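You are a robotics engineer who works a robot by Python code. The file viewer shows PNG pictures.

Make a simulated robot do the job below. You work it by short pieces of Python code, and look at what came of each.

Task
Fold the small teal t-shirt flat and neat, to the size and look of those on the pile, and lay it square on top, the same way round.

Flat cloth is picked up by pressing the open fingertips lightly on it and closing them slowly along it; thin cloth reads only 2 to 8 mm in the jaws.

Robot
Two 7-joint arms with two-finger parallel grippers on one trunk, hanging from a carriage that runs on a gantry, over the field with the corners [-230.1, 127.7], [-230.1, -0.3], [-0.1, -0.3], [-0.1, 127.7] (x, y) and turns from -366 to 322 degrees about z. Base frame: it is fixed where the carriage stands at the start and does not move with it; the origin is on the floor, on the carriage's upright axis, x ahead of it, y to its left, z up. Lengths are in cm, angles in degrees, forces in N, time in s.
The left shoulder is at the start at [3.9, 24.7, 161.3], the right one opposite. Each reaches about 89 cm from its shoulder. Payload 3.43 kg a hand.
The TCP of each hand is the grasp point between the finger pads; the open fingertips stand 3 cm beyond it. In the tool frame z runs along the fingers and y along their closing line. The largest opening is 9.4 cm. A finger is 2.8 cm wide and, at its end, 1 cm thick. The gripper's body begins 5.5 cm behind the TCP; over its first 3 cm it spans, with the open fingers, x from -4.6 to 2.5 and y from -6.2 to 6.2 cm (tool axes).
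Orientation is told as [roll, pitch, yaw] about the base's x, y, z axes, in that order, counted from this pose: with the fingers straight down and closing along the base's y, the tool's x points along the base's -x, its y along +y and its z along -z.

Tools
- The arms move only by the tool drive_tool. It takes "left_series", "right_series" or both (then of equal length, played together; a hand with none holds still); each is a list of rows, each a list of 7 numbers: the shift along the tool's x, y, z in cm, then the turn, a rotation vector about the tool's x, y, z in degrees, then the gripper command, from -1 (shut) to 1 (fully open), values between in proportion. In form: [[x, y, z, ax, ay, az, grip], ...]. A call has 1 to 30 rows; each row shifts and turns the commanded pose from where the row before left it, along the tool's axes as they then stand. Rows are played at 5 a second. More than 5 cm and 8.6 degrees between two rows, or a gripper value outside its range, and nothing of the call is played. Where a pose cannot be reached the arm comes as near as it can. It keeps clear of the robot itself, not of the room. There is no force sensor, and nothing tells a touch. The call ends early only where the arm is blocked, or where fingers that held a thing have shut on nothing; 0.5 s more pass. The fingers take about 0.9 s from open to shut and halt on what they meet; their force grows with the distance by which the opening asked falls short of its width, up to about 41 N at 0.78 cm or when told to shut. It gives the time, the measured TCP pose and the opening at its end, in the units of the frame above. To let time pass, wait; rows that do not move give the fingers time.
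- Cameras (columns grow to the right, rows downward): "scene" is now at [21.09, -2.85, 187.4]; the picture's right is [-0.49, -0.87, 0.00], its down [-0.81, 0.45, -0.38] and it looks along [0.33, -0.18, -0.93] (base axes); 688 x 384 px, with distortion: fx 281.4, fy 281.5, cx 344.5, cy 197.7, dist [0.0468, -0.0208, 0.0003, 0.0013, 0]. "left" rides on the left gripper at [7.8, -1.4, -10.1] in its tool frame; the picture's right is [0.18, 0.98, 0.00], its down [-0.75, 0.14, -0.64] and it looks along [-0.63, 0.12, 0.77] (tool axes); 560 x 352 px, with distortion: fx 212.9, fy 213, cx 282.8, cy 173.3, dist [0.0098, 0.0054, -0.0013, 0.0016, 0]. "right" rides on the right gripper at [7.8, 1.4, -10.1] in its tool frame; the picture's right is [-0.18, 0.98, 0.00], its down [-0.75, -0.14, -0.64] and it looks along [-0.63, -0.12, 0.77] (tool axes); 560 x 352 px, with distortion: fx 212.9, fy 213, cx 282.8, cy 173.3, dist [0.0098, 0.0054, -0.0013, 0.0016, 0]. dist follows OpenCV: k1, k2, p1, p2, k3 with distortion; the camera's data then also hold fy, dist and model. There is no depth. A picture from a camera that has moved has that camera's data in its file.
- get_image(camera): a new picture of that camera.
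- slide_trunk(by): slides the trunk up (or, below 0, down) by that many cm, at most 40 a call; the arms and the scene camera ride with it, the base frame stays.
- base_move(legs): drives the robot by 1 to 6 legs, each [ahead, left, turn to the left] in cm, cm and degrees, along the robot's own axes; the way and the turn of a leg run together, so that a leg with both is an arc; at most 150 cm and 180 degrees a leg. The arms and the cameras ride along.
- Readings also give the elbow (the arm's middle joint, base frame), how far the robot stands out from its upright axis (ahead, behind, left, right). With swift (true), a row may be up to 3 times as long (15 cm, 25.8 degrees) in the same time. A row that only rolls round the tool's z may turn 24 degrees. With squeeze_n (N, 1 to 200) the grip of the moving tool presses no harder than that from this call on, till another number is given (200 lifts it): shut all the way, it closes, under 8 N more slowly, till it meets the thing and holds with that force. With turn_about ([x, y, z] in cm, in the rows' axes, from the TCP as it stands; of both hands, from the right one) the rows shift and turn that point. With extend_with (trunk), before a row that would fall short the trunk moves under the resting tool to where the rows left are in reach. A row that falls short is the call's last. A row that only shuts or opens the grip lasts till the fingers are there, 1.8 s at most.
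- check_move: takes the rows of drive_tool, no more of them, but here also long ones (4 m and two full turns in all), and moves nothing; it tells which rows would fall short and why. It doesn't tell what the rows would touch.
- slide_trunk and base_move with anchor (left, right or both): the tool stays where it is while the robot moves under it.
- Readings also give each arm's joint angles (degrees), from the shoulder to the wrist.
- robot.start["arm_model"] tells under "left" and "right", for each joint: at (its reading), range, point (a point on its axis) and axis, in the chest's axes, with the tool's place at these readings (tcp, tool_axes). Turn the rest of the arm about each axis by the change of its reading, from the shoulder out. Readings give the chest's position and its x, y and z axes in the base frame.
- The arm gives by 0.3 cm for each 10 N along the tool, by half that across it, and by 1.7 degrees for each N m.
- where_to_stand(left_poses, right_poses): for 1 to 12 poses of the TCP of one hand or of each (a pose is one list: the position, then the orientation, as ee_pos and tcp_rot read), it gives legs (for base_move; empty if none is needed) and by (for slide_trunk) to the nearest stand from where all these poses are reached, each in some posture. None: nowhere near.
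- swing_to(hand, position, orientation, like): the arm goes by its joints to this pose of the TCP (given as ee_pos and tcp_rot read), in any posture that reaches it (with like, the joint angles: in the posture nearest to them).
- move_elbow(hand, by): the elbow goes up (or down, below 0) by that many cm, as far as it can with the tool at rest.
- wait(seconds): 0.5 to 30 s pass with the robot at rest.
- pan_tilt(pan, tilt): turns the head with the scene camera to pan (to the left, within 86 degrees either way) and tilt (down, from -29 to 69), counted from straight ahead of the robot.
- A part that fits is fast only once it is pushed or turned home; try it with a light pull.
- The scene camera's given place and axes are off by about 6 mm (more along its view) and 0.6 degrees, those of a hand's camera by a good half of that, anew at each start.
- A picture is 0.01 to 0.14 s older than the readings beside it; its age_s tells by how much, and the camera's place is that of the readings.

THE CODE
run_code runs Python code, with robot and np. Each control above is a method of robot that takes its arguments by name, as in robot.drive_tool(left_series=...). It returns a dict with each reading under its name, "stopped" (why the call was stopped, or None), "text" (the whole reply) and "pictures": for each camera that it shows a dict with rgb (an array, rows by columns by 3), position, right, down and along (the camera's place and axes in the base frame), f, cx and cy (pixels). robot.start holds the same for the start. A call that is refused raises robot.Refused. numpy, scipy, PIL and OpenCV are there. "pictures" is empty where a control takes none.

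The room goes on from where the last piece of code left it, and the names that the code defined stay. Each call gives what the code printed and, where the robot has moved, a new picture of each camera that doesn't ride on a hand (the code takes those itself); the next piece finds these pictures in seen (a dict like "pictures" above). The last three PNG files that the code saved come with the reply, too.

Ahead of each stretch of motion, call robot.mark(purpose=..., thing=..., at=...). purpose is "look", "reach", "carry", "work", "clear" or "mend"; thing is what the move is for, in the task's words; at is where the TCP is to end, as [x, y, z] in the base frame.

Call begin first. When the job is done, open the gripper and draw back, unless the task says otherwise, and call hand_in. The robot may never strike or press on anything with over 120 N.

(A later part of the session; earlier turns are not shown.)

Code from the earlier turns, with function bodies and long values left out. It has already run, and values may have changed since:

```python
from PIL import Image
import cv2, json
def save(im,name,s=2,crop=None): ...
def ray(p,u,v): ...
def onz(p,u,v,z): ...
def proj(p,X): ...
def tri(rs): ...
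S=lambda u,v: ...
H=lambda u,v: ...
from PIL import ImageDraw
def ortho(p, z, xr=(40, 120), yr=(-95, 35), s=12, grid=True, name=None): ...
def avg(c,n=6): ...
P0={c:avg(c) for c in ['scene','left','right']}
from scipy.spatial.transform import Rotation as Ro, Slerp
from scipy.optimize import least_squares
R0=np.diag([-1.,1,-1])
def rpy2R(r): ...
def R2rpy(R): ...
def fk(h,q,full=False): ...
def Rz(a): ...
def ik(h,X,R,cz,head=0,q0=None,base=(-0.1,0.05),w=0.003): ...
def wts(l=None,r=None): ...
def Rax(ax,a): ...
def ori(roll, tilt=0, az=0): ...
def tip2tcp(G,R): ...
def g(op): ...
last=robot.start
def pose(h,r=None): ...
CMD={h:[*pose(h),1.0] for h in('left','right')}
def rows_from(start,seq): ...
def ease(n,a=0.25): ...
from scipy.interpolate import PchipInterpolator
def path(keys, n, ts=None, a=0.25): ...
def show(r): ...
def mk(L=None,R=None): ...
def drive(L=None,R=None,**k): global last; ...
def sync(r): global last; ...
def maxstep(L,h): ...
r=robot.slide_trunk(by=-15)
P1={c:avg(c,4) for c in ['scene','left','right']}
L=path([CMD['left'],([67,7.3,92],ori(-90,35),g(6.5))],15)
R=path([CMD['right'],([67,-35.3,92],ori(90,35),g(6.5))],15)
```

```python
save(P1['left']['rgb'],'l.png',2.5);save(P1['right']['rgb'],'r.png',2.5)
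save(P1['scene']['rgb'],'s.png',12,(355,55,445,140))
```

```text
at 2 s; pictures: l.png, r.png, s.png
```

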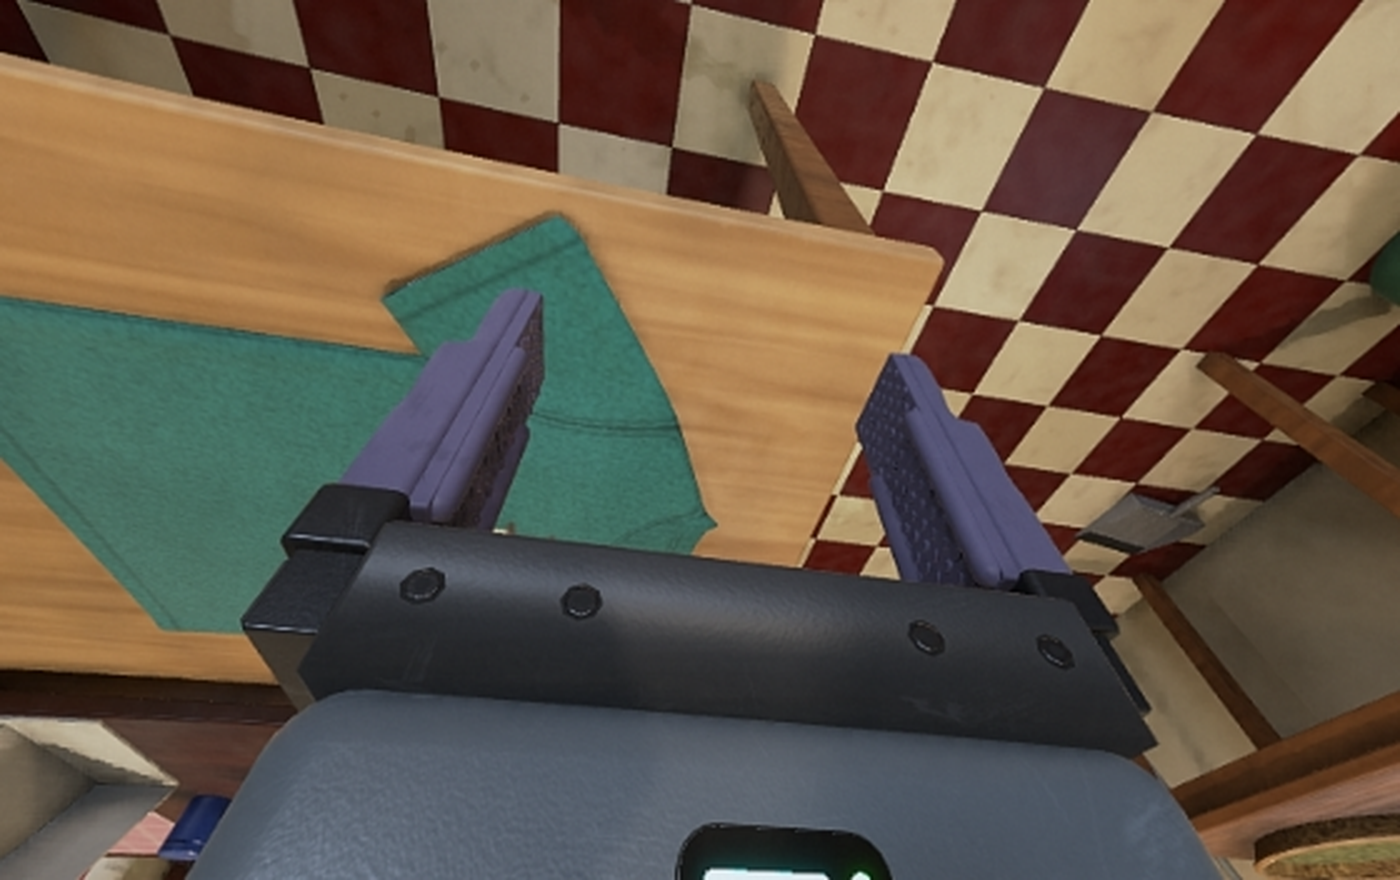

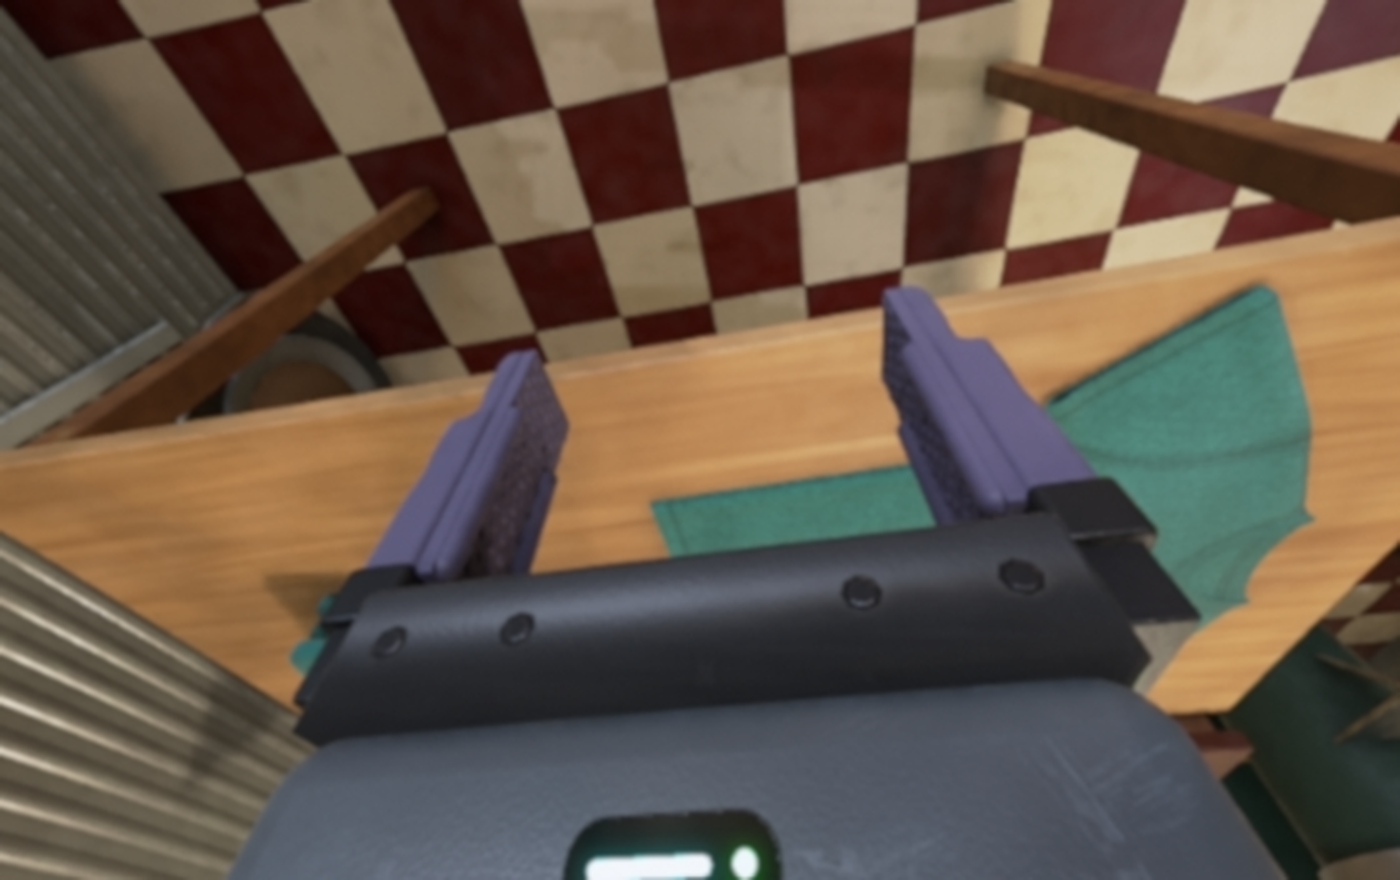

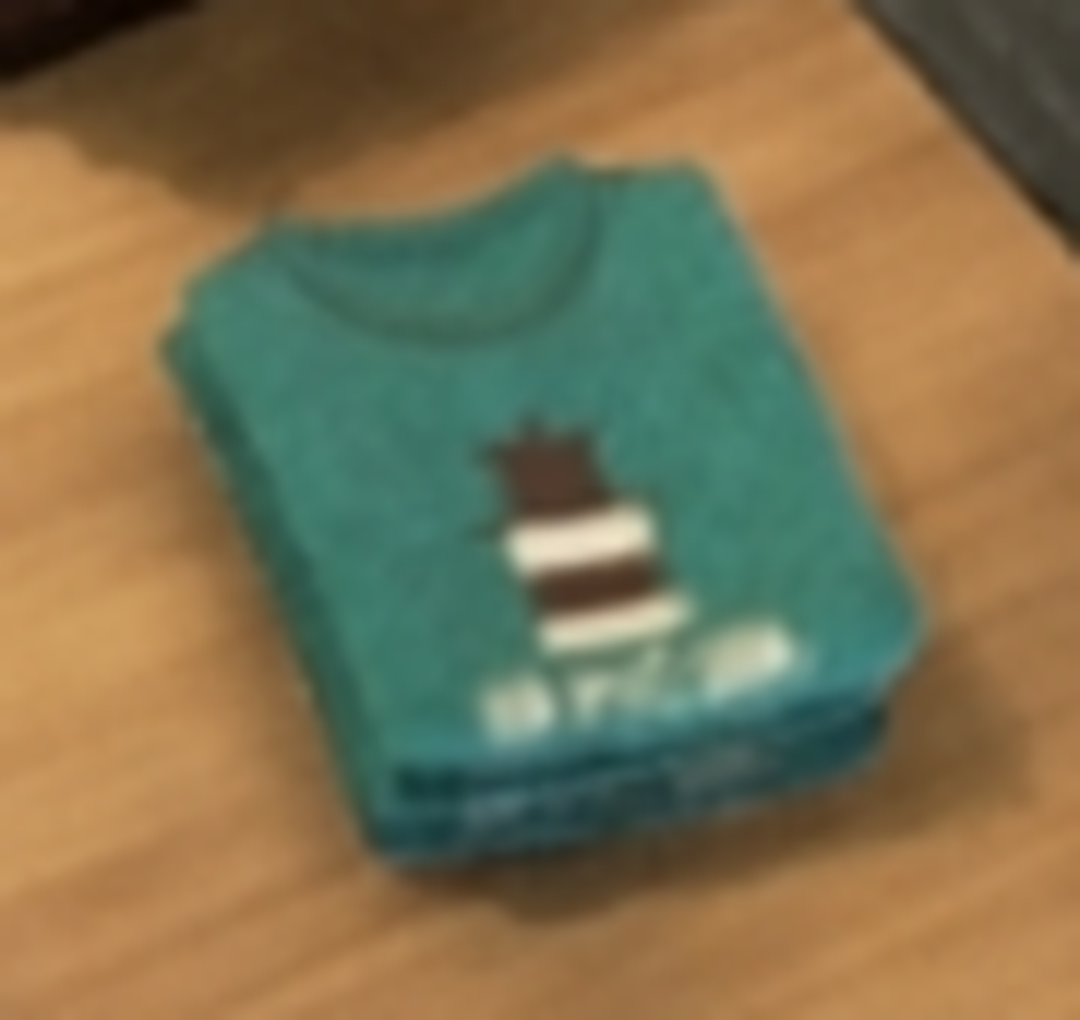

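```python
r=drive(L,R)
P2={c:avg(c,4) for c in ['scene','left','right']}
r=robot.slide_trunk(by=-40,anchor='both');last=r;show(r);print(r['text'])
P3={c:avg(c,4) for c in ['scene','left','right']}
save(P3['left']['rgb'],'l.png',2.5);save(P3['right']['rgb'],'r.png',2.5)
```

```text
left [67.0, 7.4, 91.91] [34.9, 0.1, -89.8] gap 6.38 q [44.7, 5.1, -62.4, 42.2, -14.7, -41.5, -18.1] elb [28.8, 24.9, 123.2] err [ 0.    0.1  -0.09]
right [66.97, -35.36, 91.94] [-34.9, 0.1, 89.8] gap 6.38 q [30.5, 21.2, -18.7, 48.5, -22.6, -34.9, -55.1] elb [22.7, -35.9, 120.3] err [-0.03 -0.06 -0.06]
chest [-0.1, 0.06, 146.33] [-0.17, 0.14, 0.1] t 6.2 stopped None
left [67.0, 7.35, 92.03] [35.0, 0.1, -89.8] gap 6.38 q [48.5, -7.6, -8.0, 77.7, -67.6, -96.0, -12.8] elb [31.1, 19.8, 91.6] err [0.   0.05 0.03]
right [67.02, -35.29, 91.95] [-34.9, 0.1, 89.9] gap 6.38 q [50.7, -0.8, 34.5, 78.6, -83.1, -99.7, -40.3] elb [31.8, -25.9, 92.0] err [ 0.02  0.01 -0.05]
chest [-0.09, 0.06, 111.45] [-0.17, 0.14, 0.1] t 11.9 stopped None
clock: 11.9
left_ee_pos: [67.0, 7.35, 92.03]
left_tcp_rot: [35.0, 0.1, -89.8]
left_finger_gap: 6.38
left_joint angles: [48.5, -7.6, -8.0, 77.7, -67.6, -96.0, -12.8]
left_elbow: [31.1, 19.8, 91.6]
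left hand out of reach, approached as far as the arm can: row 1
right_ee_pos: [67.02, -35.29, 91.95]
right_tcp_rot: [-34.9, 0.1, 89.9]
right_finger_gap: 6.38
right_joint angles: [50.7, -0.8, 34.5, 78.6, -83.1, -99.7, -40.3]
right_elbow: [31.8, -25.9, 92.0]
trunk travel left (down, up): [-26.5, 51.6]
robot x, y, heading: [-0.17, 0.14, 0.1]
stands out: [72.0, 9.0, 31.0, 47.0]
chest position: [-0.09, 0.06, 111.45]
chest axes: [[1.0, 0.0, 0.0001], [0.0, 1.0, 0.0], [-0.0001, 0.0, 1.0]]
head pan, tilt: [-29.2, 67.8]
at 12 s; pictures: scene, l.png, r.png
```

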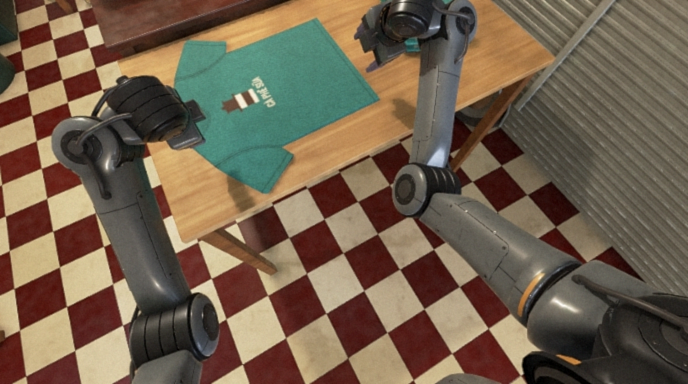

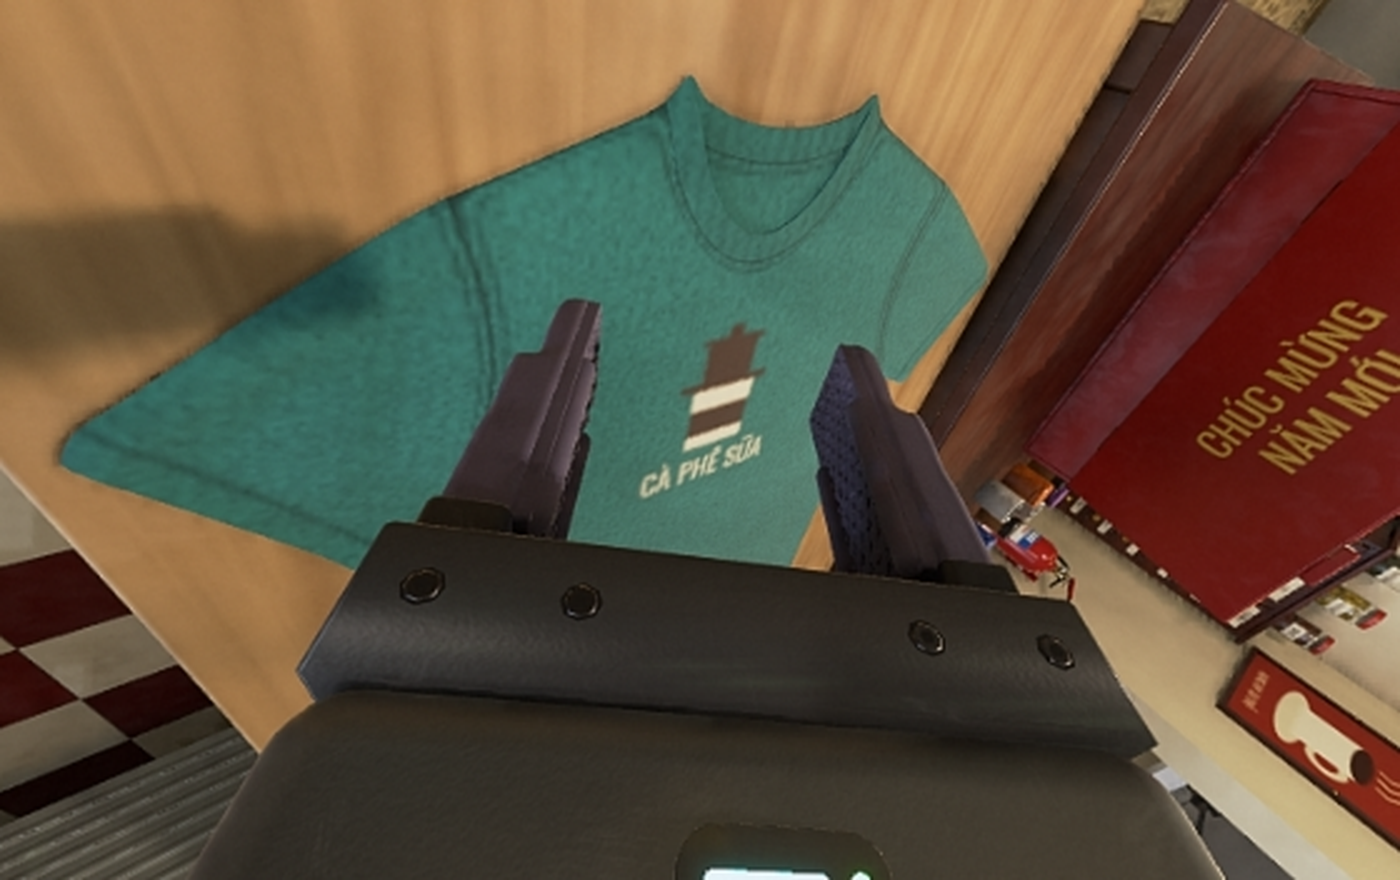

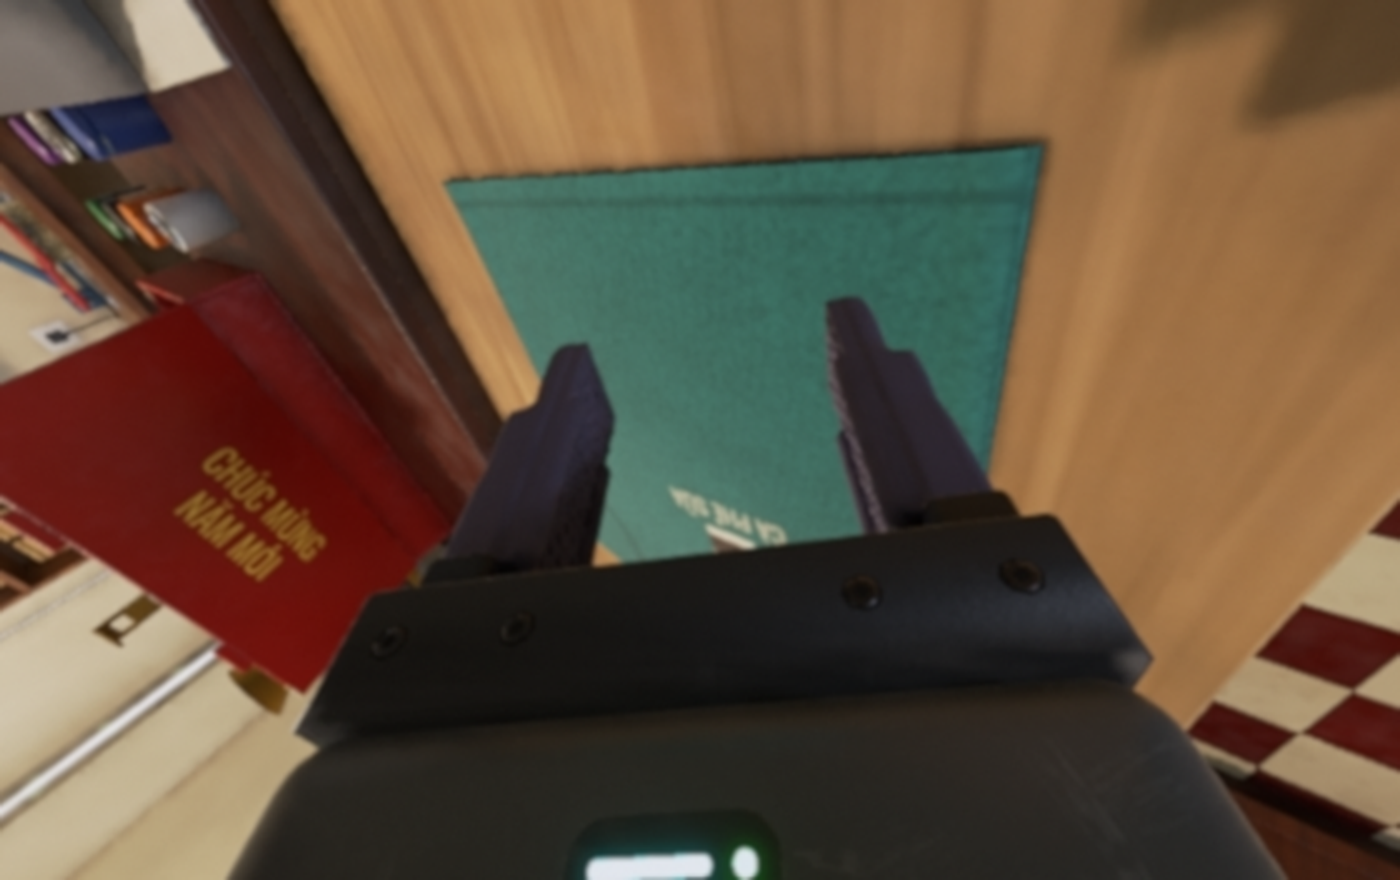

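```python
def ortho_np(p,z,xr,yr,s): return np.array(ortho(p,z,xr,yr,s,grid=False))
feat={'hemN':(63.3,-37.3),'hemF':(99.5,-36.8),'slvNo':(52.7,0),'slvNi':(59.1,-9.8),'pitN':(62.7,-8.3),'neckN':(74.9,12.6),'neckF':(86.6,12.7),'slvFo':(108.6,1),'slvFi':(102.8,-8.8),'logo':(80.8,-4.5),'text':(80.8,-10.8),'collar':(80.7,5)}
views=[(i,c,Pi[c]) for i,Pi in enumerate([P0,P1,P2,P3]) for c in('scene','left','right')]
tiles=[]
for i,c,p in views:
    row=[ortho_np(p,78.2,(x-4,x+4),(y-4,y+4),15)[:120,:120] for k,(x,y) in feat.items()]
    tiles.append(np.concatenate(row,1))
I=Image.fromarray(np.concatenate(tiles,0));d=ImageDraw.Draw(I)
for a in range(12):
    for b in range(12):
        d.line([(b*120+57,a*120+60),(b*120+63,a*120+60)],fill='red');d.line([(b*120+60,a*120+57),(b*120+60,a*120+63)],fill='red')
    d.text((2,a*120),f'{a} {views[a][0]} {views[a][1]}',fill='white')
I.save('t.png')
save(P2['scene']['rgb'],'s.png',2)
```

```text
at 12 s; pictures: t.png, s.png
```

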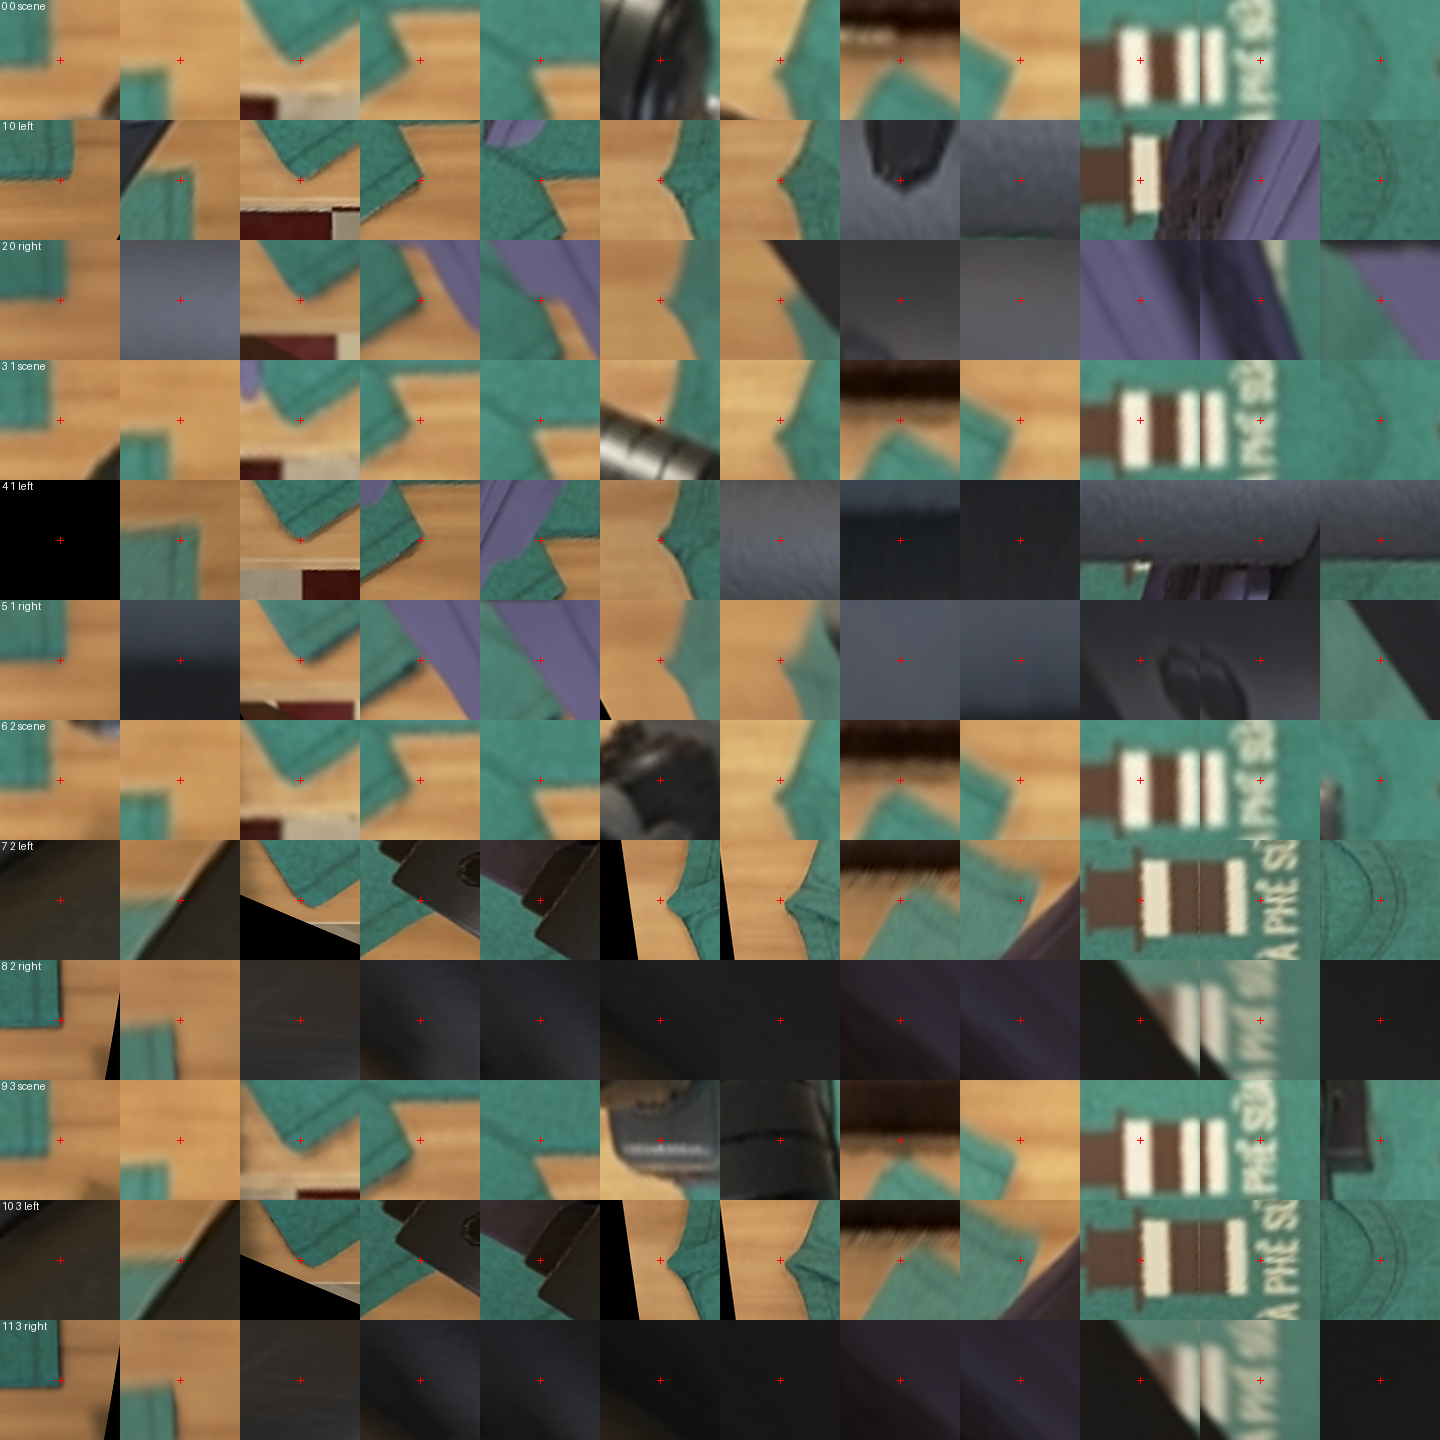

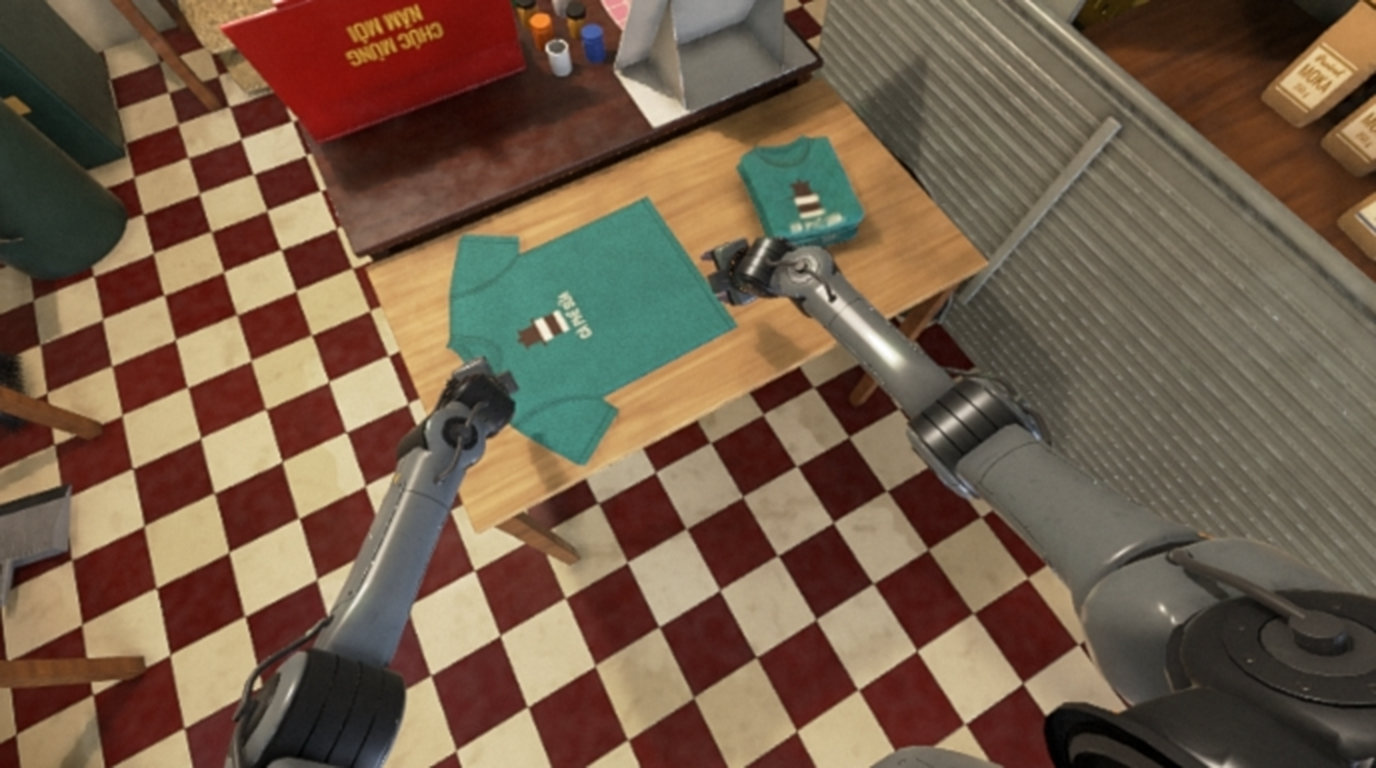

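```python
obs={0:dict(hemN=(50,68),hemF=(167,71),slvNo=(297,67),slvNi=(412,68),pitN=(533,65),neckF=(775,74),slvFo=(894,63),slvFi=(1015,63),TL=(1120,29),BR=(1150,104)),
1:dict(hemN=(72,179),hemF=(193,170),slvNo=(302,181),slvNi=(423,184),pitN=(541,180),neckN=(661,179),neckF=(779,181),TL=(1132,137),BR=(1158,212)),
2:dict(hemN=(66,299),slvNo=(305,302),slvNi=(423,305),neckN=(663,302),neckF=(779,299)),
3:dict(hemN=(50,430),hemF=(168,433),slvNo=(297,428),slvNi=(412,431),pitN=(533,428),neckF=(774,437),slvFo=(894,428),slvFi=(1014,428),TL=(1121,393),BR=(1149,467)),
4:dict(hemF=(198,525),slvNo=(303,542),slvNi=(423,541),pitN=(540,538),neckN=(659,538)),
5:dict(hemN=(66,660),slvNo=(307,664),neckN=(665,662),neckF=(783,660)),
7:dict(slvNo=(313,908),neckN=(667,902),neckF=(785,904),slvFi=(1040,878),TL=(1145,860),BR=(1170,935)),
8:dict(hemN=(61,1027),hemF=(176,1023)),
9:dict(hemN=(48,1156),hemF=(168,1164),slvNo=(299,1155),slvNi=(413,1156),pitN=(535,1155),slvFo=(901,1156),slvFi=(1016,1156),TL=(1124,1120),BR=(1151,1194))}
fl=list(feat.values());O=[];init={}
for vi,dd in obs.items():
    for k,(u,v) in dd.items():
        b=u//120;x,y=fl[b];X=[x+4-(v-vi*120)/15,y+4-(u-b*120)/15,78.2]
        O.append((vi,k,proj(views[vi][2],X)[0]));init[k]=X
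names=list(init);cams=['scene','left','right']
def corr(p,e):
    q=dict(p);B=np.stack([p['right'],p['down'],p['along']],1)
    q['position']=p['position']+B@e[:3];B2=B@cv2.Rodrigues(np.radians(e[3:]))[0]
    q['right'],q['down'],q['along']=B2.T;return q
def res(v):
    E=v[:18].reshape(3,6);z=v[18];X=v[19:].reshape(-1,3);out=[]
    cp={vi:corr(views[vi][2],E[cams.index(views[vi][1])]) for vi in obs}
    for vi,k,uv in O: out+=list((proj(cp[vi],X[names.index(k)])[0]-uv)/0.5)
    sg=np.array([[.4,.4,.7,.4,.4,.4],[.22,.22,.35,.25,.25,.25],[.22,.22,.35,.25,.25,.25]])
    return np.r_[out,(E/sg).ravel(),(X[:,2]-z)/0.12]
s=least_squares(res,np.r_[np.zeros(18),78.2,np.array([init[k] for k in names]).ravel()],loss='soft_l1')
CE=dict(zip(cams,s.x[:18].reshape(3,6)));print({k:v.round(2) for k,v in CE.items()},'z',s.x[18].round(2),'rms',np.sqrt(np.mean(s.fun[:2*len(O)]**2)).round(2)*.5)
print('sd z',np.sqrt(np.linalg.inv(s.jac.T@s.jac)[18,18]))
for k,X in zip(names,s.x[19:].reshape(-1,3)): print(k,X.round(2))
def C(c,p): return corr(p,CE[c])
def snap(c,n=4): return C(c,avg(c,n))
ims=[ortho(C('scene',Pi['scene']),83,(62,100),(-80,-45),20) for Pi in (P0,P1)]
I=Image.new('RGB',(1400,760));I.paste(ims[0],(0,0));I.paste(ims[1],(700,0));I.save('o1.png')
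save(P3['scene']['rgb'],'s.png',6,(340,0,480,110))
```

```text
{'scene': array([ 0.05, -0.5 , -1.37, -0.04,  0.36,  0.15]), 'left': array([-0.2 , -0.29, -0.04,  0.06,  0.07,  0.2 ]), 'right': array([-0.08, -0.09, -0.35,  0.2 , -0.05,  0.07])} z 78.33 rms 0.265
sd z 0.13384431759642815
hemN [ 62.74 -37.72  78.38]
hemF [ 98.77 -37.12  78.56]
slvNo [52.24 -0.32 78.23]
slvNi [58.47 -9.98 78.34]
pitN [62.33 -8.43 78.27]
neckF [86.11 12.58 78.21]
slvFo [108.81   0.46  78.33]
slvFi [102.97  -9.3   78.38]
TL [82.9  -4.05 78.43]
BR [78.04 -5.82 78.34]
neckN [74.55 12.4  78.21]
at 12 s; pictures: o1.png, s.png
```

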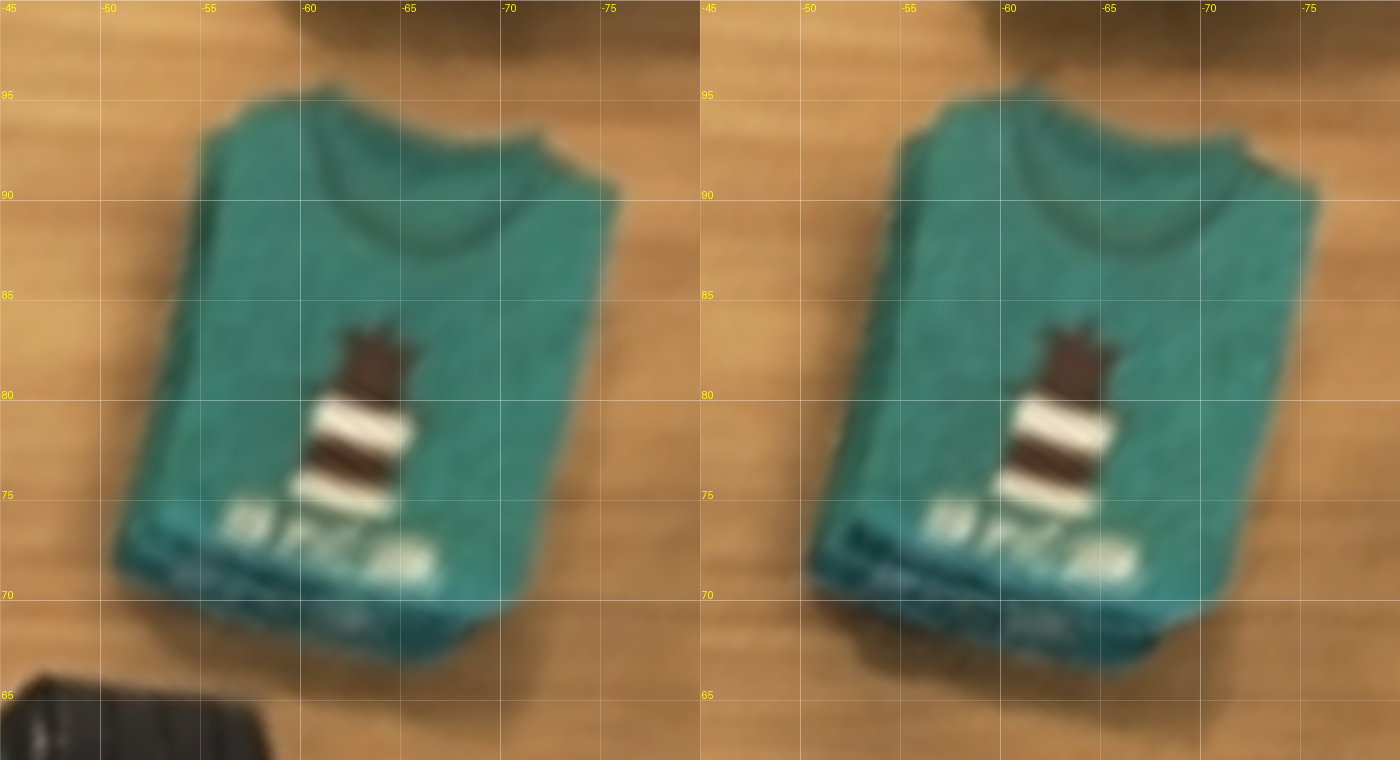

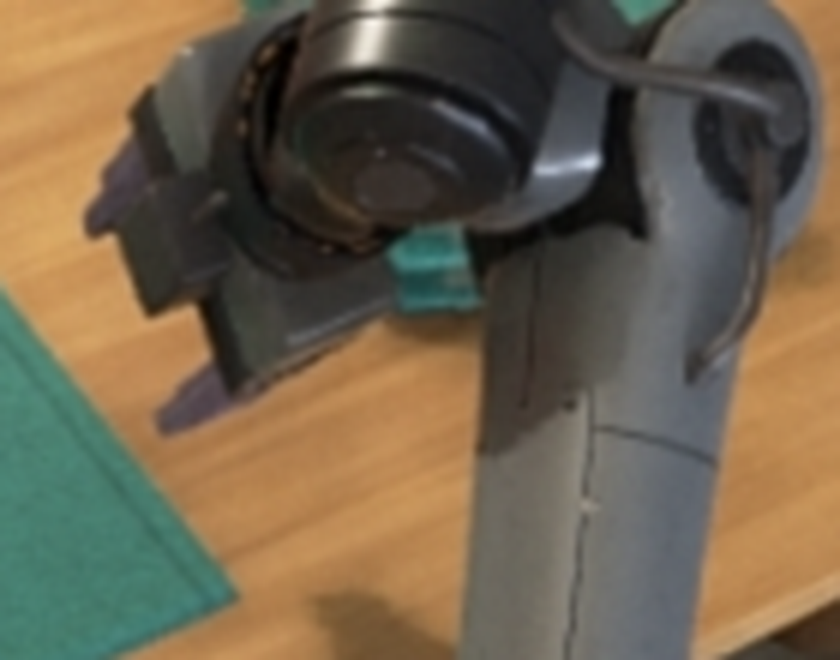

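```python
L=path([CMD['left'],([70.2,6.9,91],ori(-90,3),g(6.5))],7)
R=path([CMD['right'],([70.6,-35.7,91],ori(90,3),g(6.5))],7)
print(maxstep(L,'left'),maxstep(R,'right'))
t=robot.check_move(**mk(L,R))['text'];print(t)
if 'every row' in t:
    r=drive(L,R)
```

```text
(np.float64(0.59), np.float64(5.55)) (np.float64(0.65), np.float64(5.55))
every row is in reach
left [70.14, 7.0, 90.95] [3.0, 0.1, -89.8] gap 6.38 q [75.7, -11.8, 4.6, 25.0, -45.5, -101.2, -35.0] elb [36.91, 18.0, 105.9] err [-0.06  0.1  -0.05]
right [70.54, -35.69, 90.9] [-3.1, 0.1, 90.0] gap 6.38 q [73.0, 10.8, 17.0, 30.0, -52.1, -105.7, -54.9] elb [36.4, -31.8, 104.3] err [-0.06  0.01 -0.1 ]
chest [-0.13, 0.07, 111.12] [-0.18, 0.14, 0.1] t 13.8 stopped None
at 14 s; pictures: scene
```

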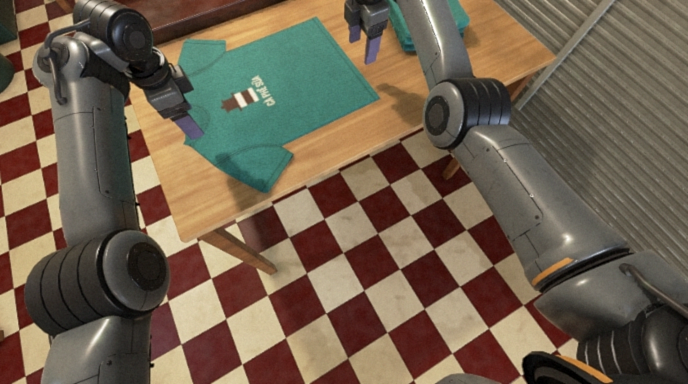

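```python
r=robot.slide_trunk(by=-7);sync(r);show(r)
r=robot.pan_tilt(pan=-16,tilt=46);last=r
P4={c:snap(c) for c in cams}
save(P4['left']['rgb'],'l.png',2.5);save(P4['right']['rgb'],'r.png',2.5)
a=ortho(P4['left'],78.3,(60,84),(-2,18),30);b=ortho(P4['right'],78.4,(60,84),(-46,-26),30)
I=Image.new('RGB',(1200,720));I.paste(a,(0,0));I.paste(b,(600,0));I.save('o1.png')
```

```text
left [70.22, 6.93, 84.05] [3.2, 0.0, -89.9] gap 6.38 q [75.8, -11.7, 4.6, 24.7, -46.2, -101.0, -34.4] elb [36.9, 18.0, 99.1] err [0. 0. 0.]
right [70.64, -35.72, 84.03] [-3.3, 0.0, 90.0] gap 6.38 q [73.1, 10.9, 17.1, 29.9, -52.7, -105.6, -54.4] elb [36.4, -31.9, 97.4] err [0. 0. 0.]
chest [-0.05, 0.05, 104.18] [-0.17, 0.14, 0.1] t 15.2 stopped None
at 16 s; pictures: scene, l.png, r.png, o1.png
```

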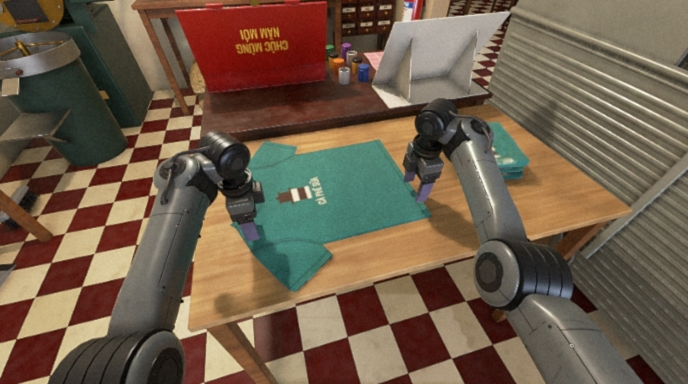

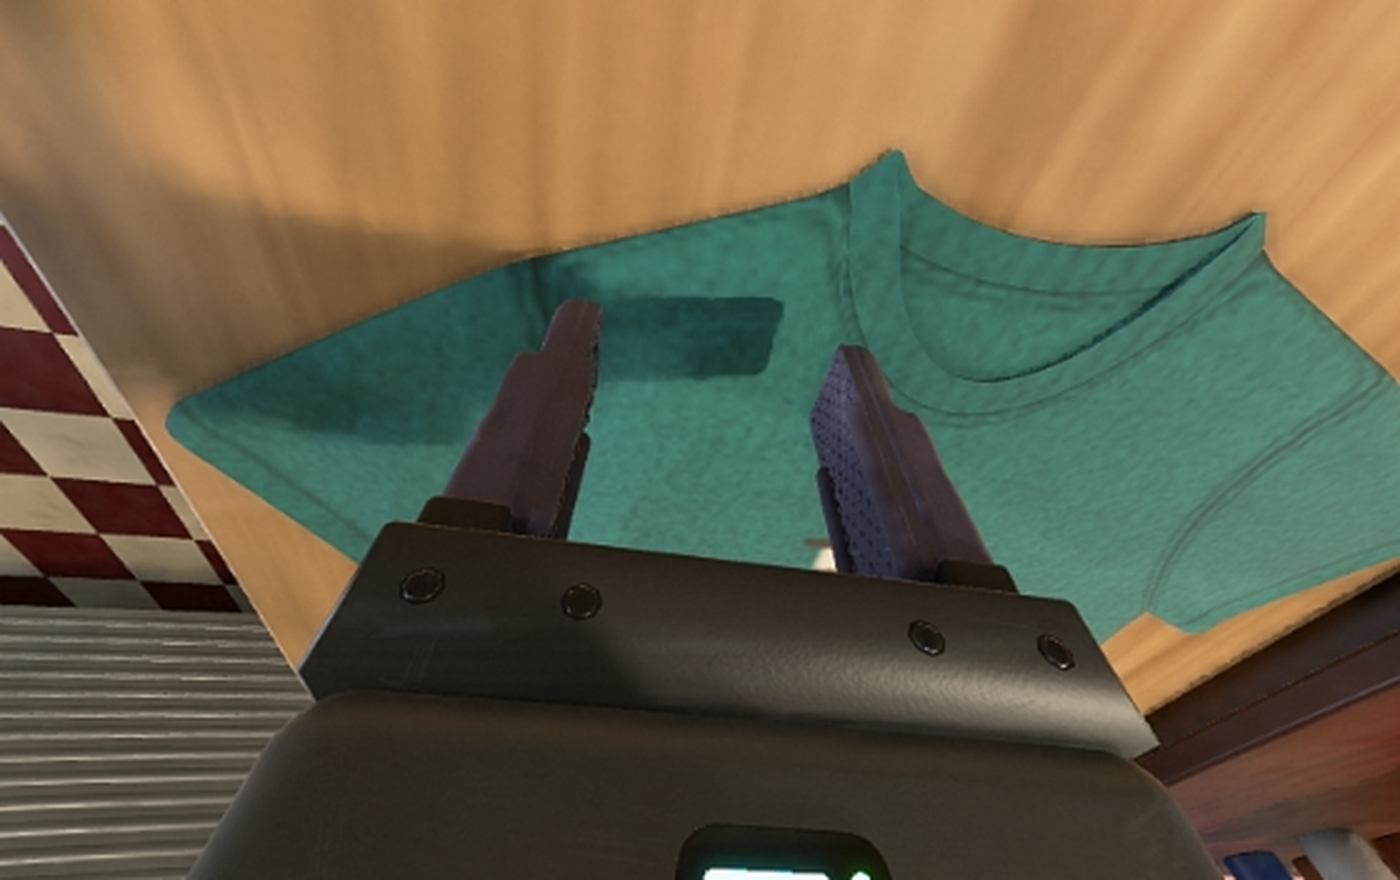

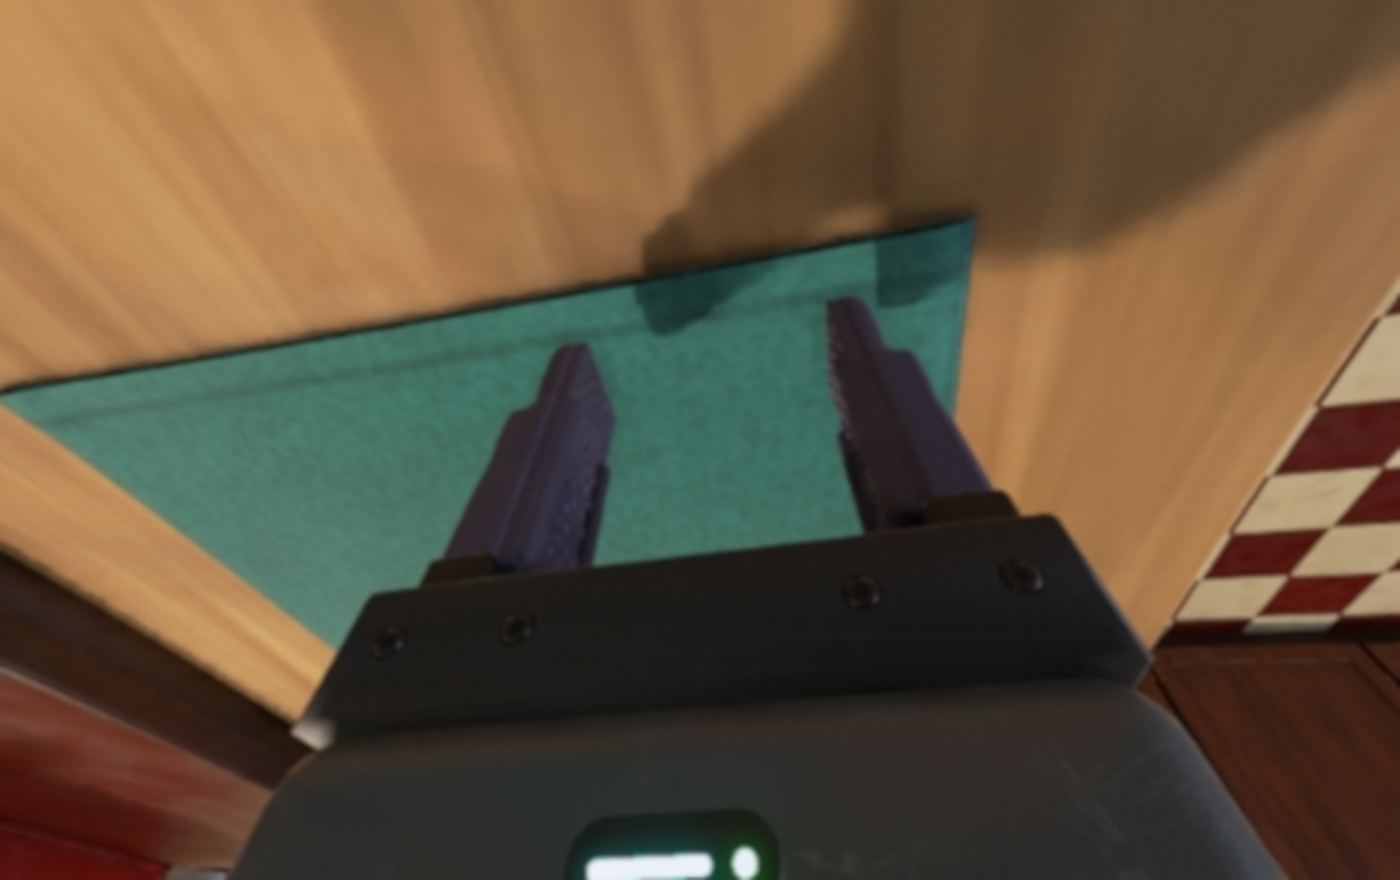

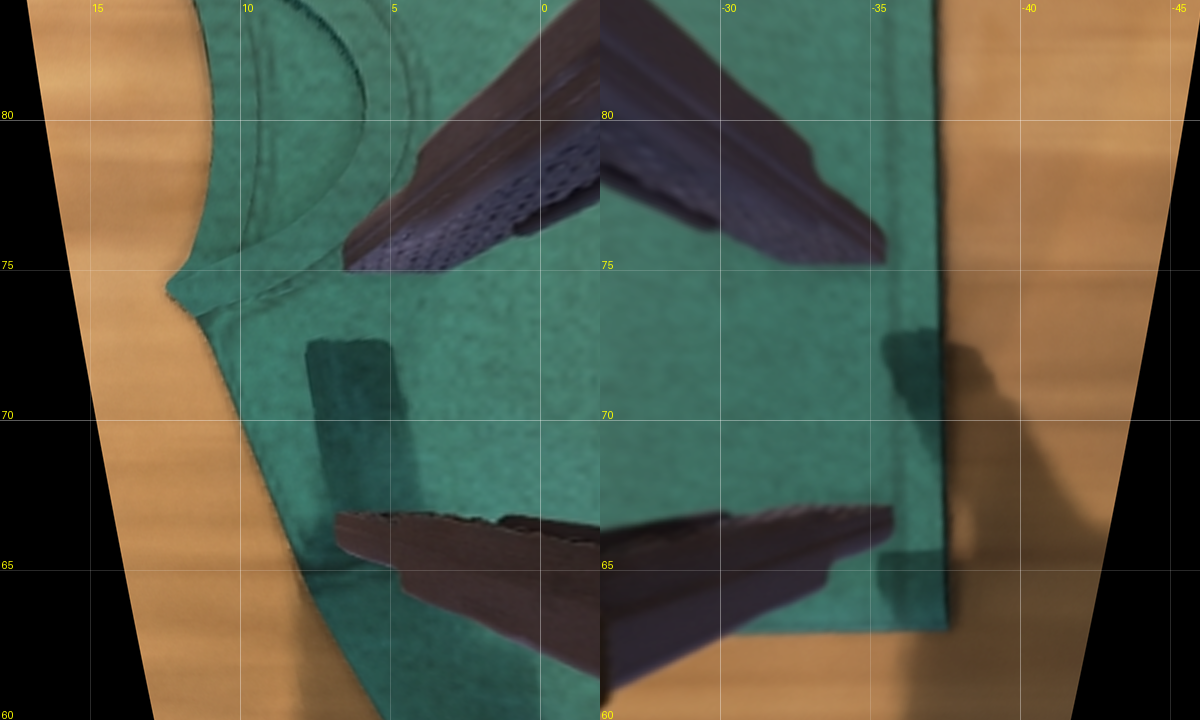

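```python
L=path([CMD['left'],([70.45,7.1,81.9],ori(-90,0),g(6.5)),([70.45,7.1,80.9],ori(-90,0),g(6.5))],8)
R=path([CMD['right'],([70.85,-35.8,81.9],ori(90,0),g(6.5)),([70.85,-35.8,80.9],ori(90,0),g(6.5))],8)
t=robot.check_move(**mk(L,R))['text'];print(t)
if 'every row' in t:
    r=drive(L,R)
def hands(s=2.5,n=2):
    global PH
    PH={c:snap(c,n) for c in cams}
    save(PH['left']['rgb'],'l.png',s);save(PH['right']['rgb'],'r.png',s)
hands(2)
```

```text
every row is in reach
left [70.53, 7.14, 81.22] [0.0, -0.1, -89.9] gap 6.38 q [78.1, -11.2, 0.8, 16.1, -34.9, -95.3, -44.3] elb [37.1, 18.1, 100.4] err [0.08 0.04 0.32]
right [70.92, -35.88, 81.2] [0.1, -0.1, 90.1] gap 6.38 q [74.9, 12.4, 10.1, 21.6, -43.3, -99.5, -61.8] elb [36.5, -32.4, 98.6] err [ 0.07 -0.08  0.3 ]
chest [-0.04, 0.05, 104.21] [-0.18, 0.14, 0.1] t 18.1 stopped None
at 18 s; pictures: scene, l.png, r.png
```

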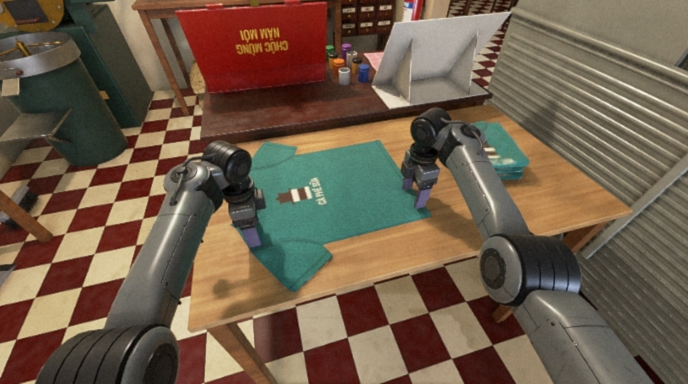

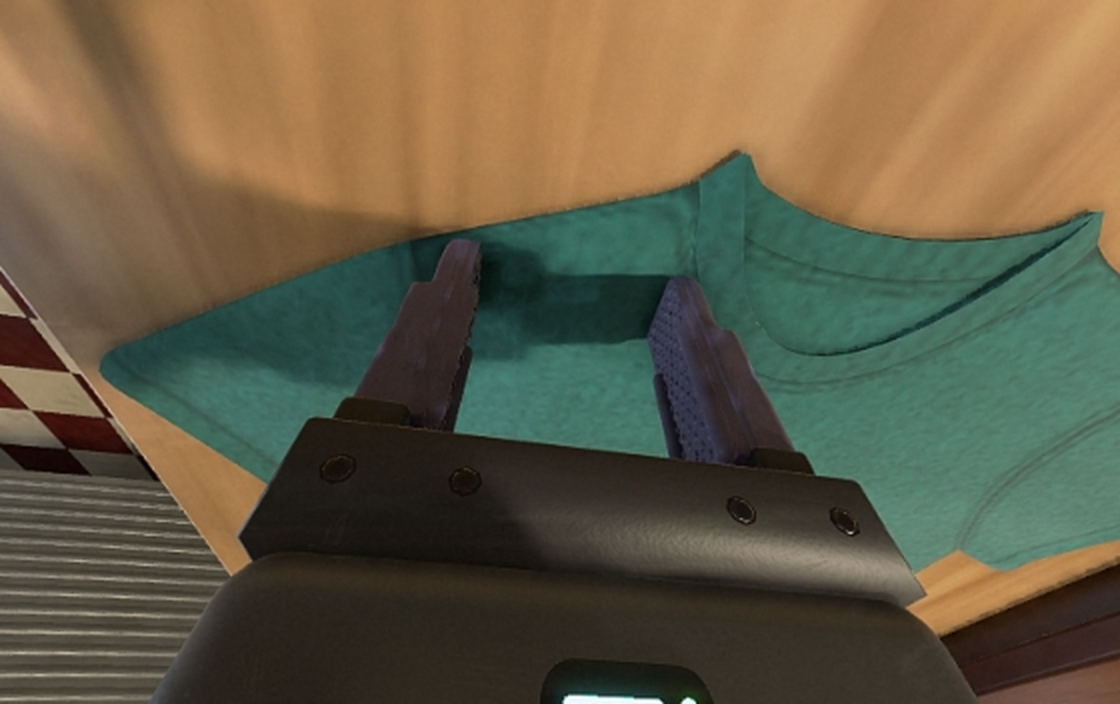

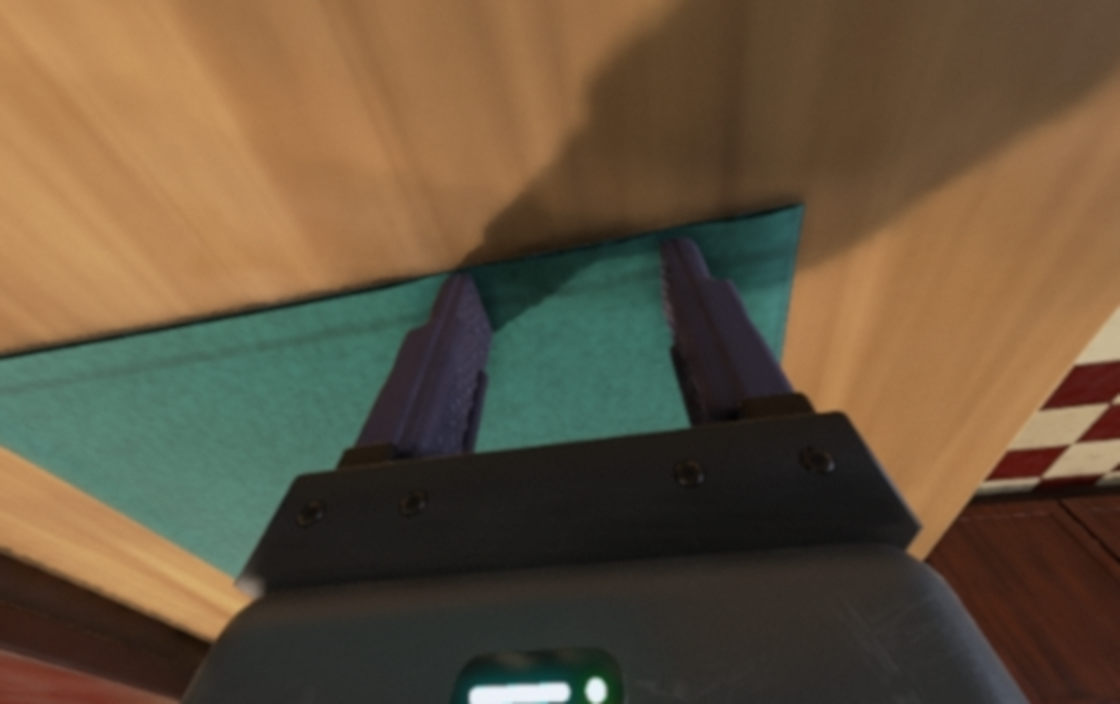

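```python
robot.mark(purpose='work',thing='teal t-shirt: pinch the near fold line',at=[70.5,7.1,81.2])
def closing(h,ops,dz=0):
    X,R,_=CMD[h];return [(X+np.array([0,0,dz]),R,g(o)) for o in ops]
ops=[5.9,5.3,4.7,4.1,3.5,2.9,2.3,1.6,0,0]
r=drive(closing('left',ops,0.08),closing('right',ops,0.08))
hands(2.5)
```

```text
left [70.6, 7.06, 81.24] [0.2, 0.1, -90.1] gap 0.65 q [78.1, -11.3, 0.6, 16.1, -35.4, -95.2, -44.0] elb [37.1, 18.1, 100.4] err [ 0.15 -0.04  0.26]
right [71.0, -35.86, 81.22] [0.1, 0.1, 90.2] gap 0.57 q [75.0, 12.4, 9.9, 21.6, -43.3, -99.5, -61.7] elb [36.6, -32.3, 98.6] err [ 0.15 -0.06  0.24]
chest [0.03, 0.04, 104.18] [-0.17, 0.14, 0.1] t 26.9 stopped None
at 27 s; pictures: scene, l.png, r.png
```

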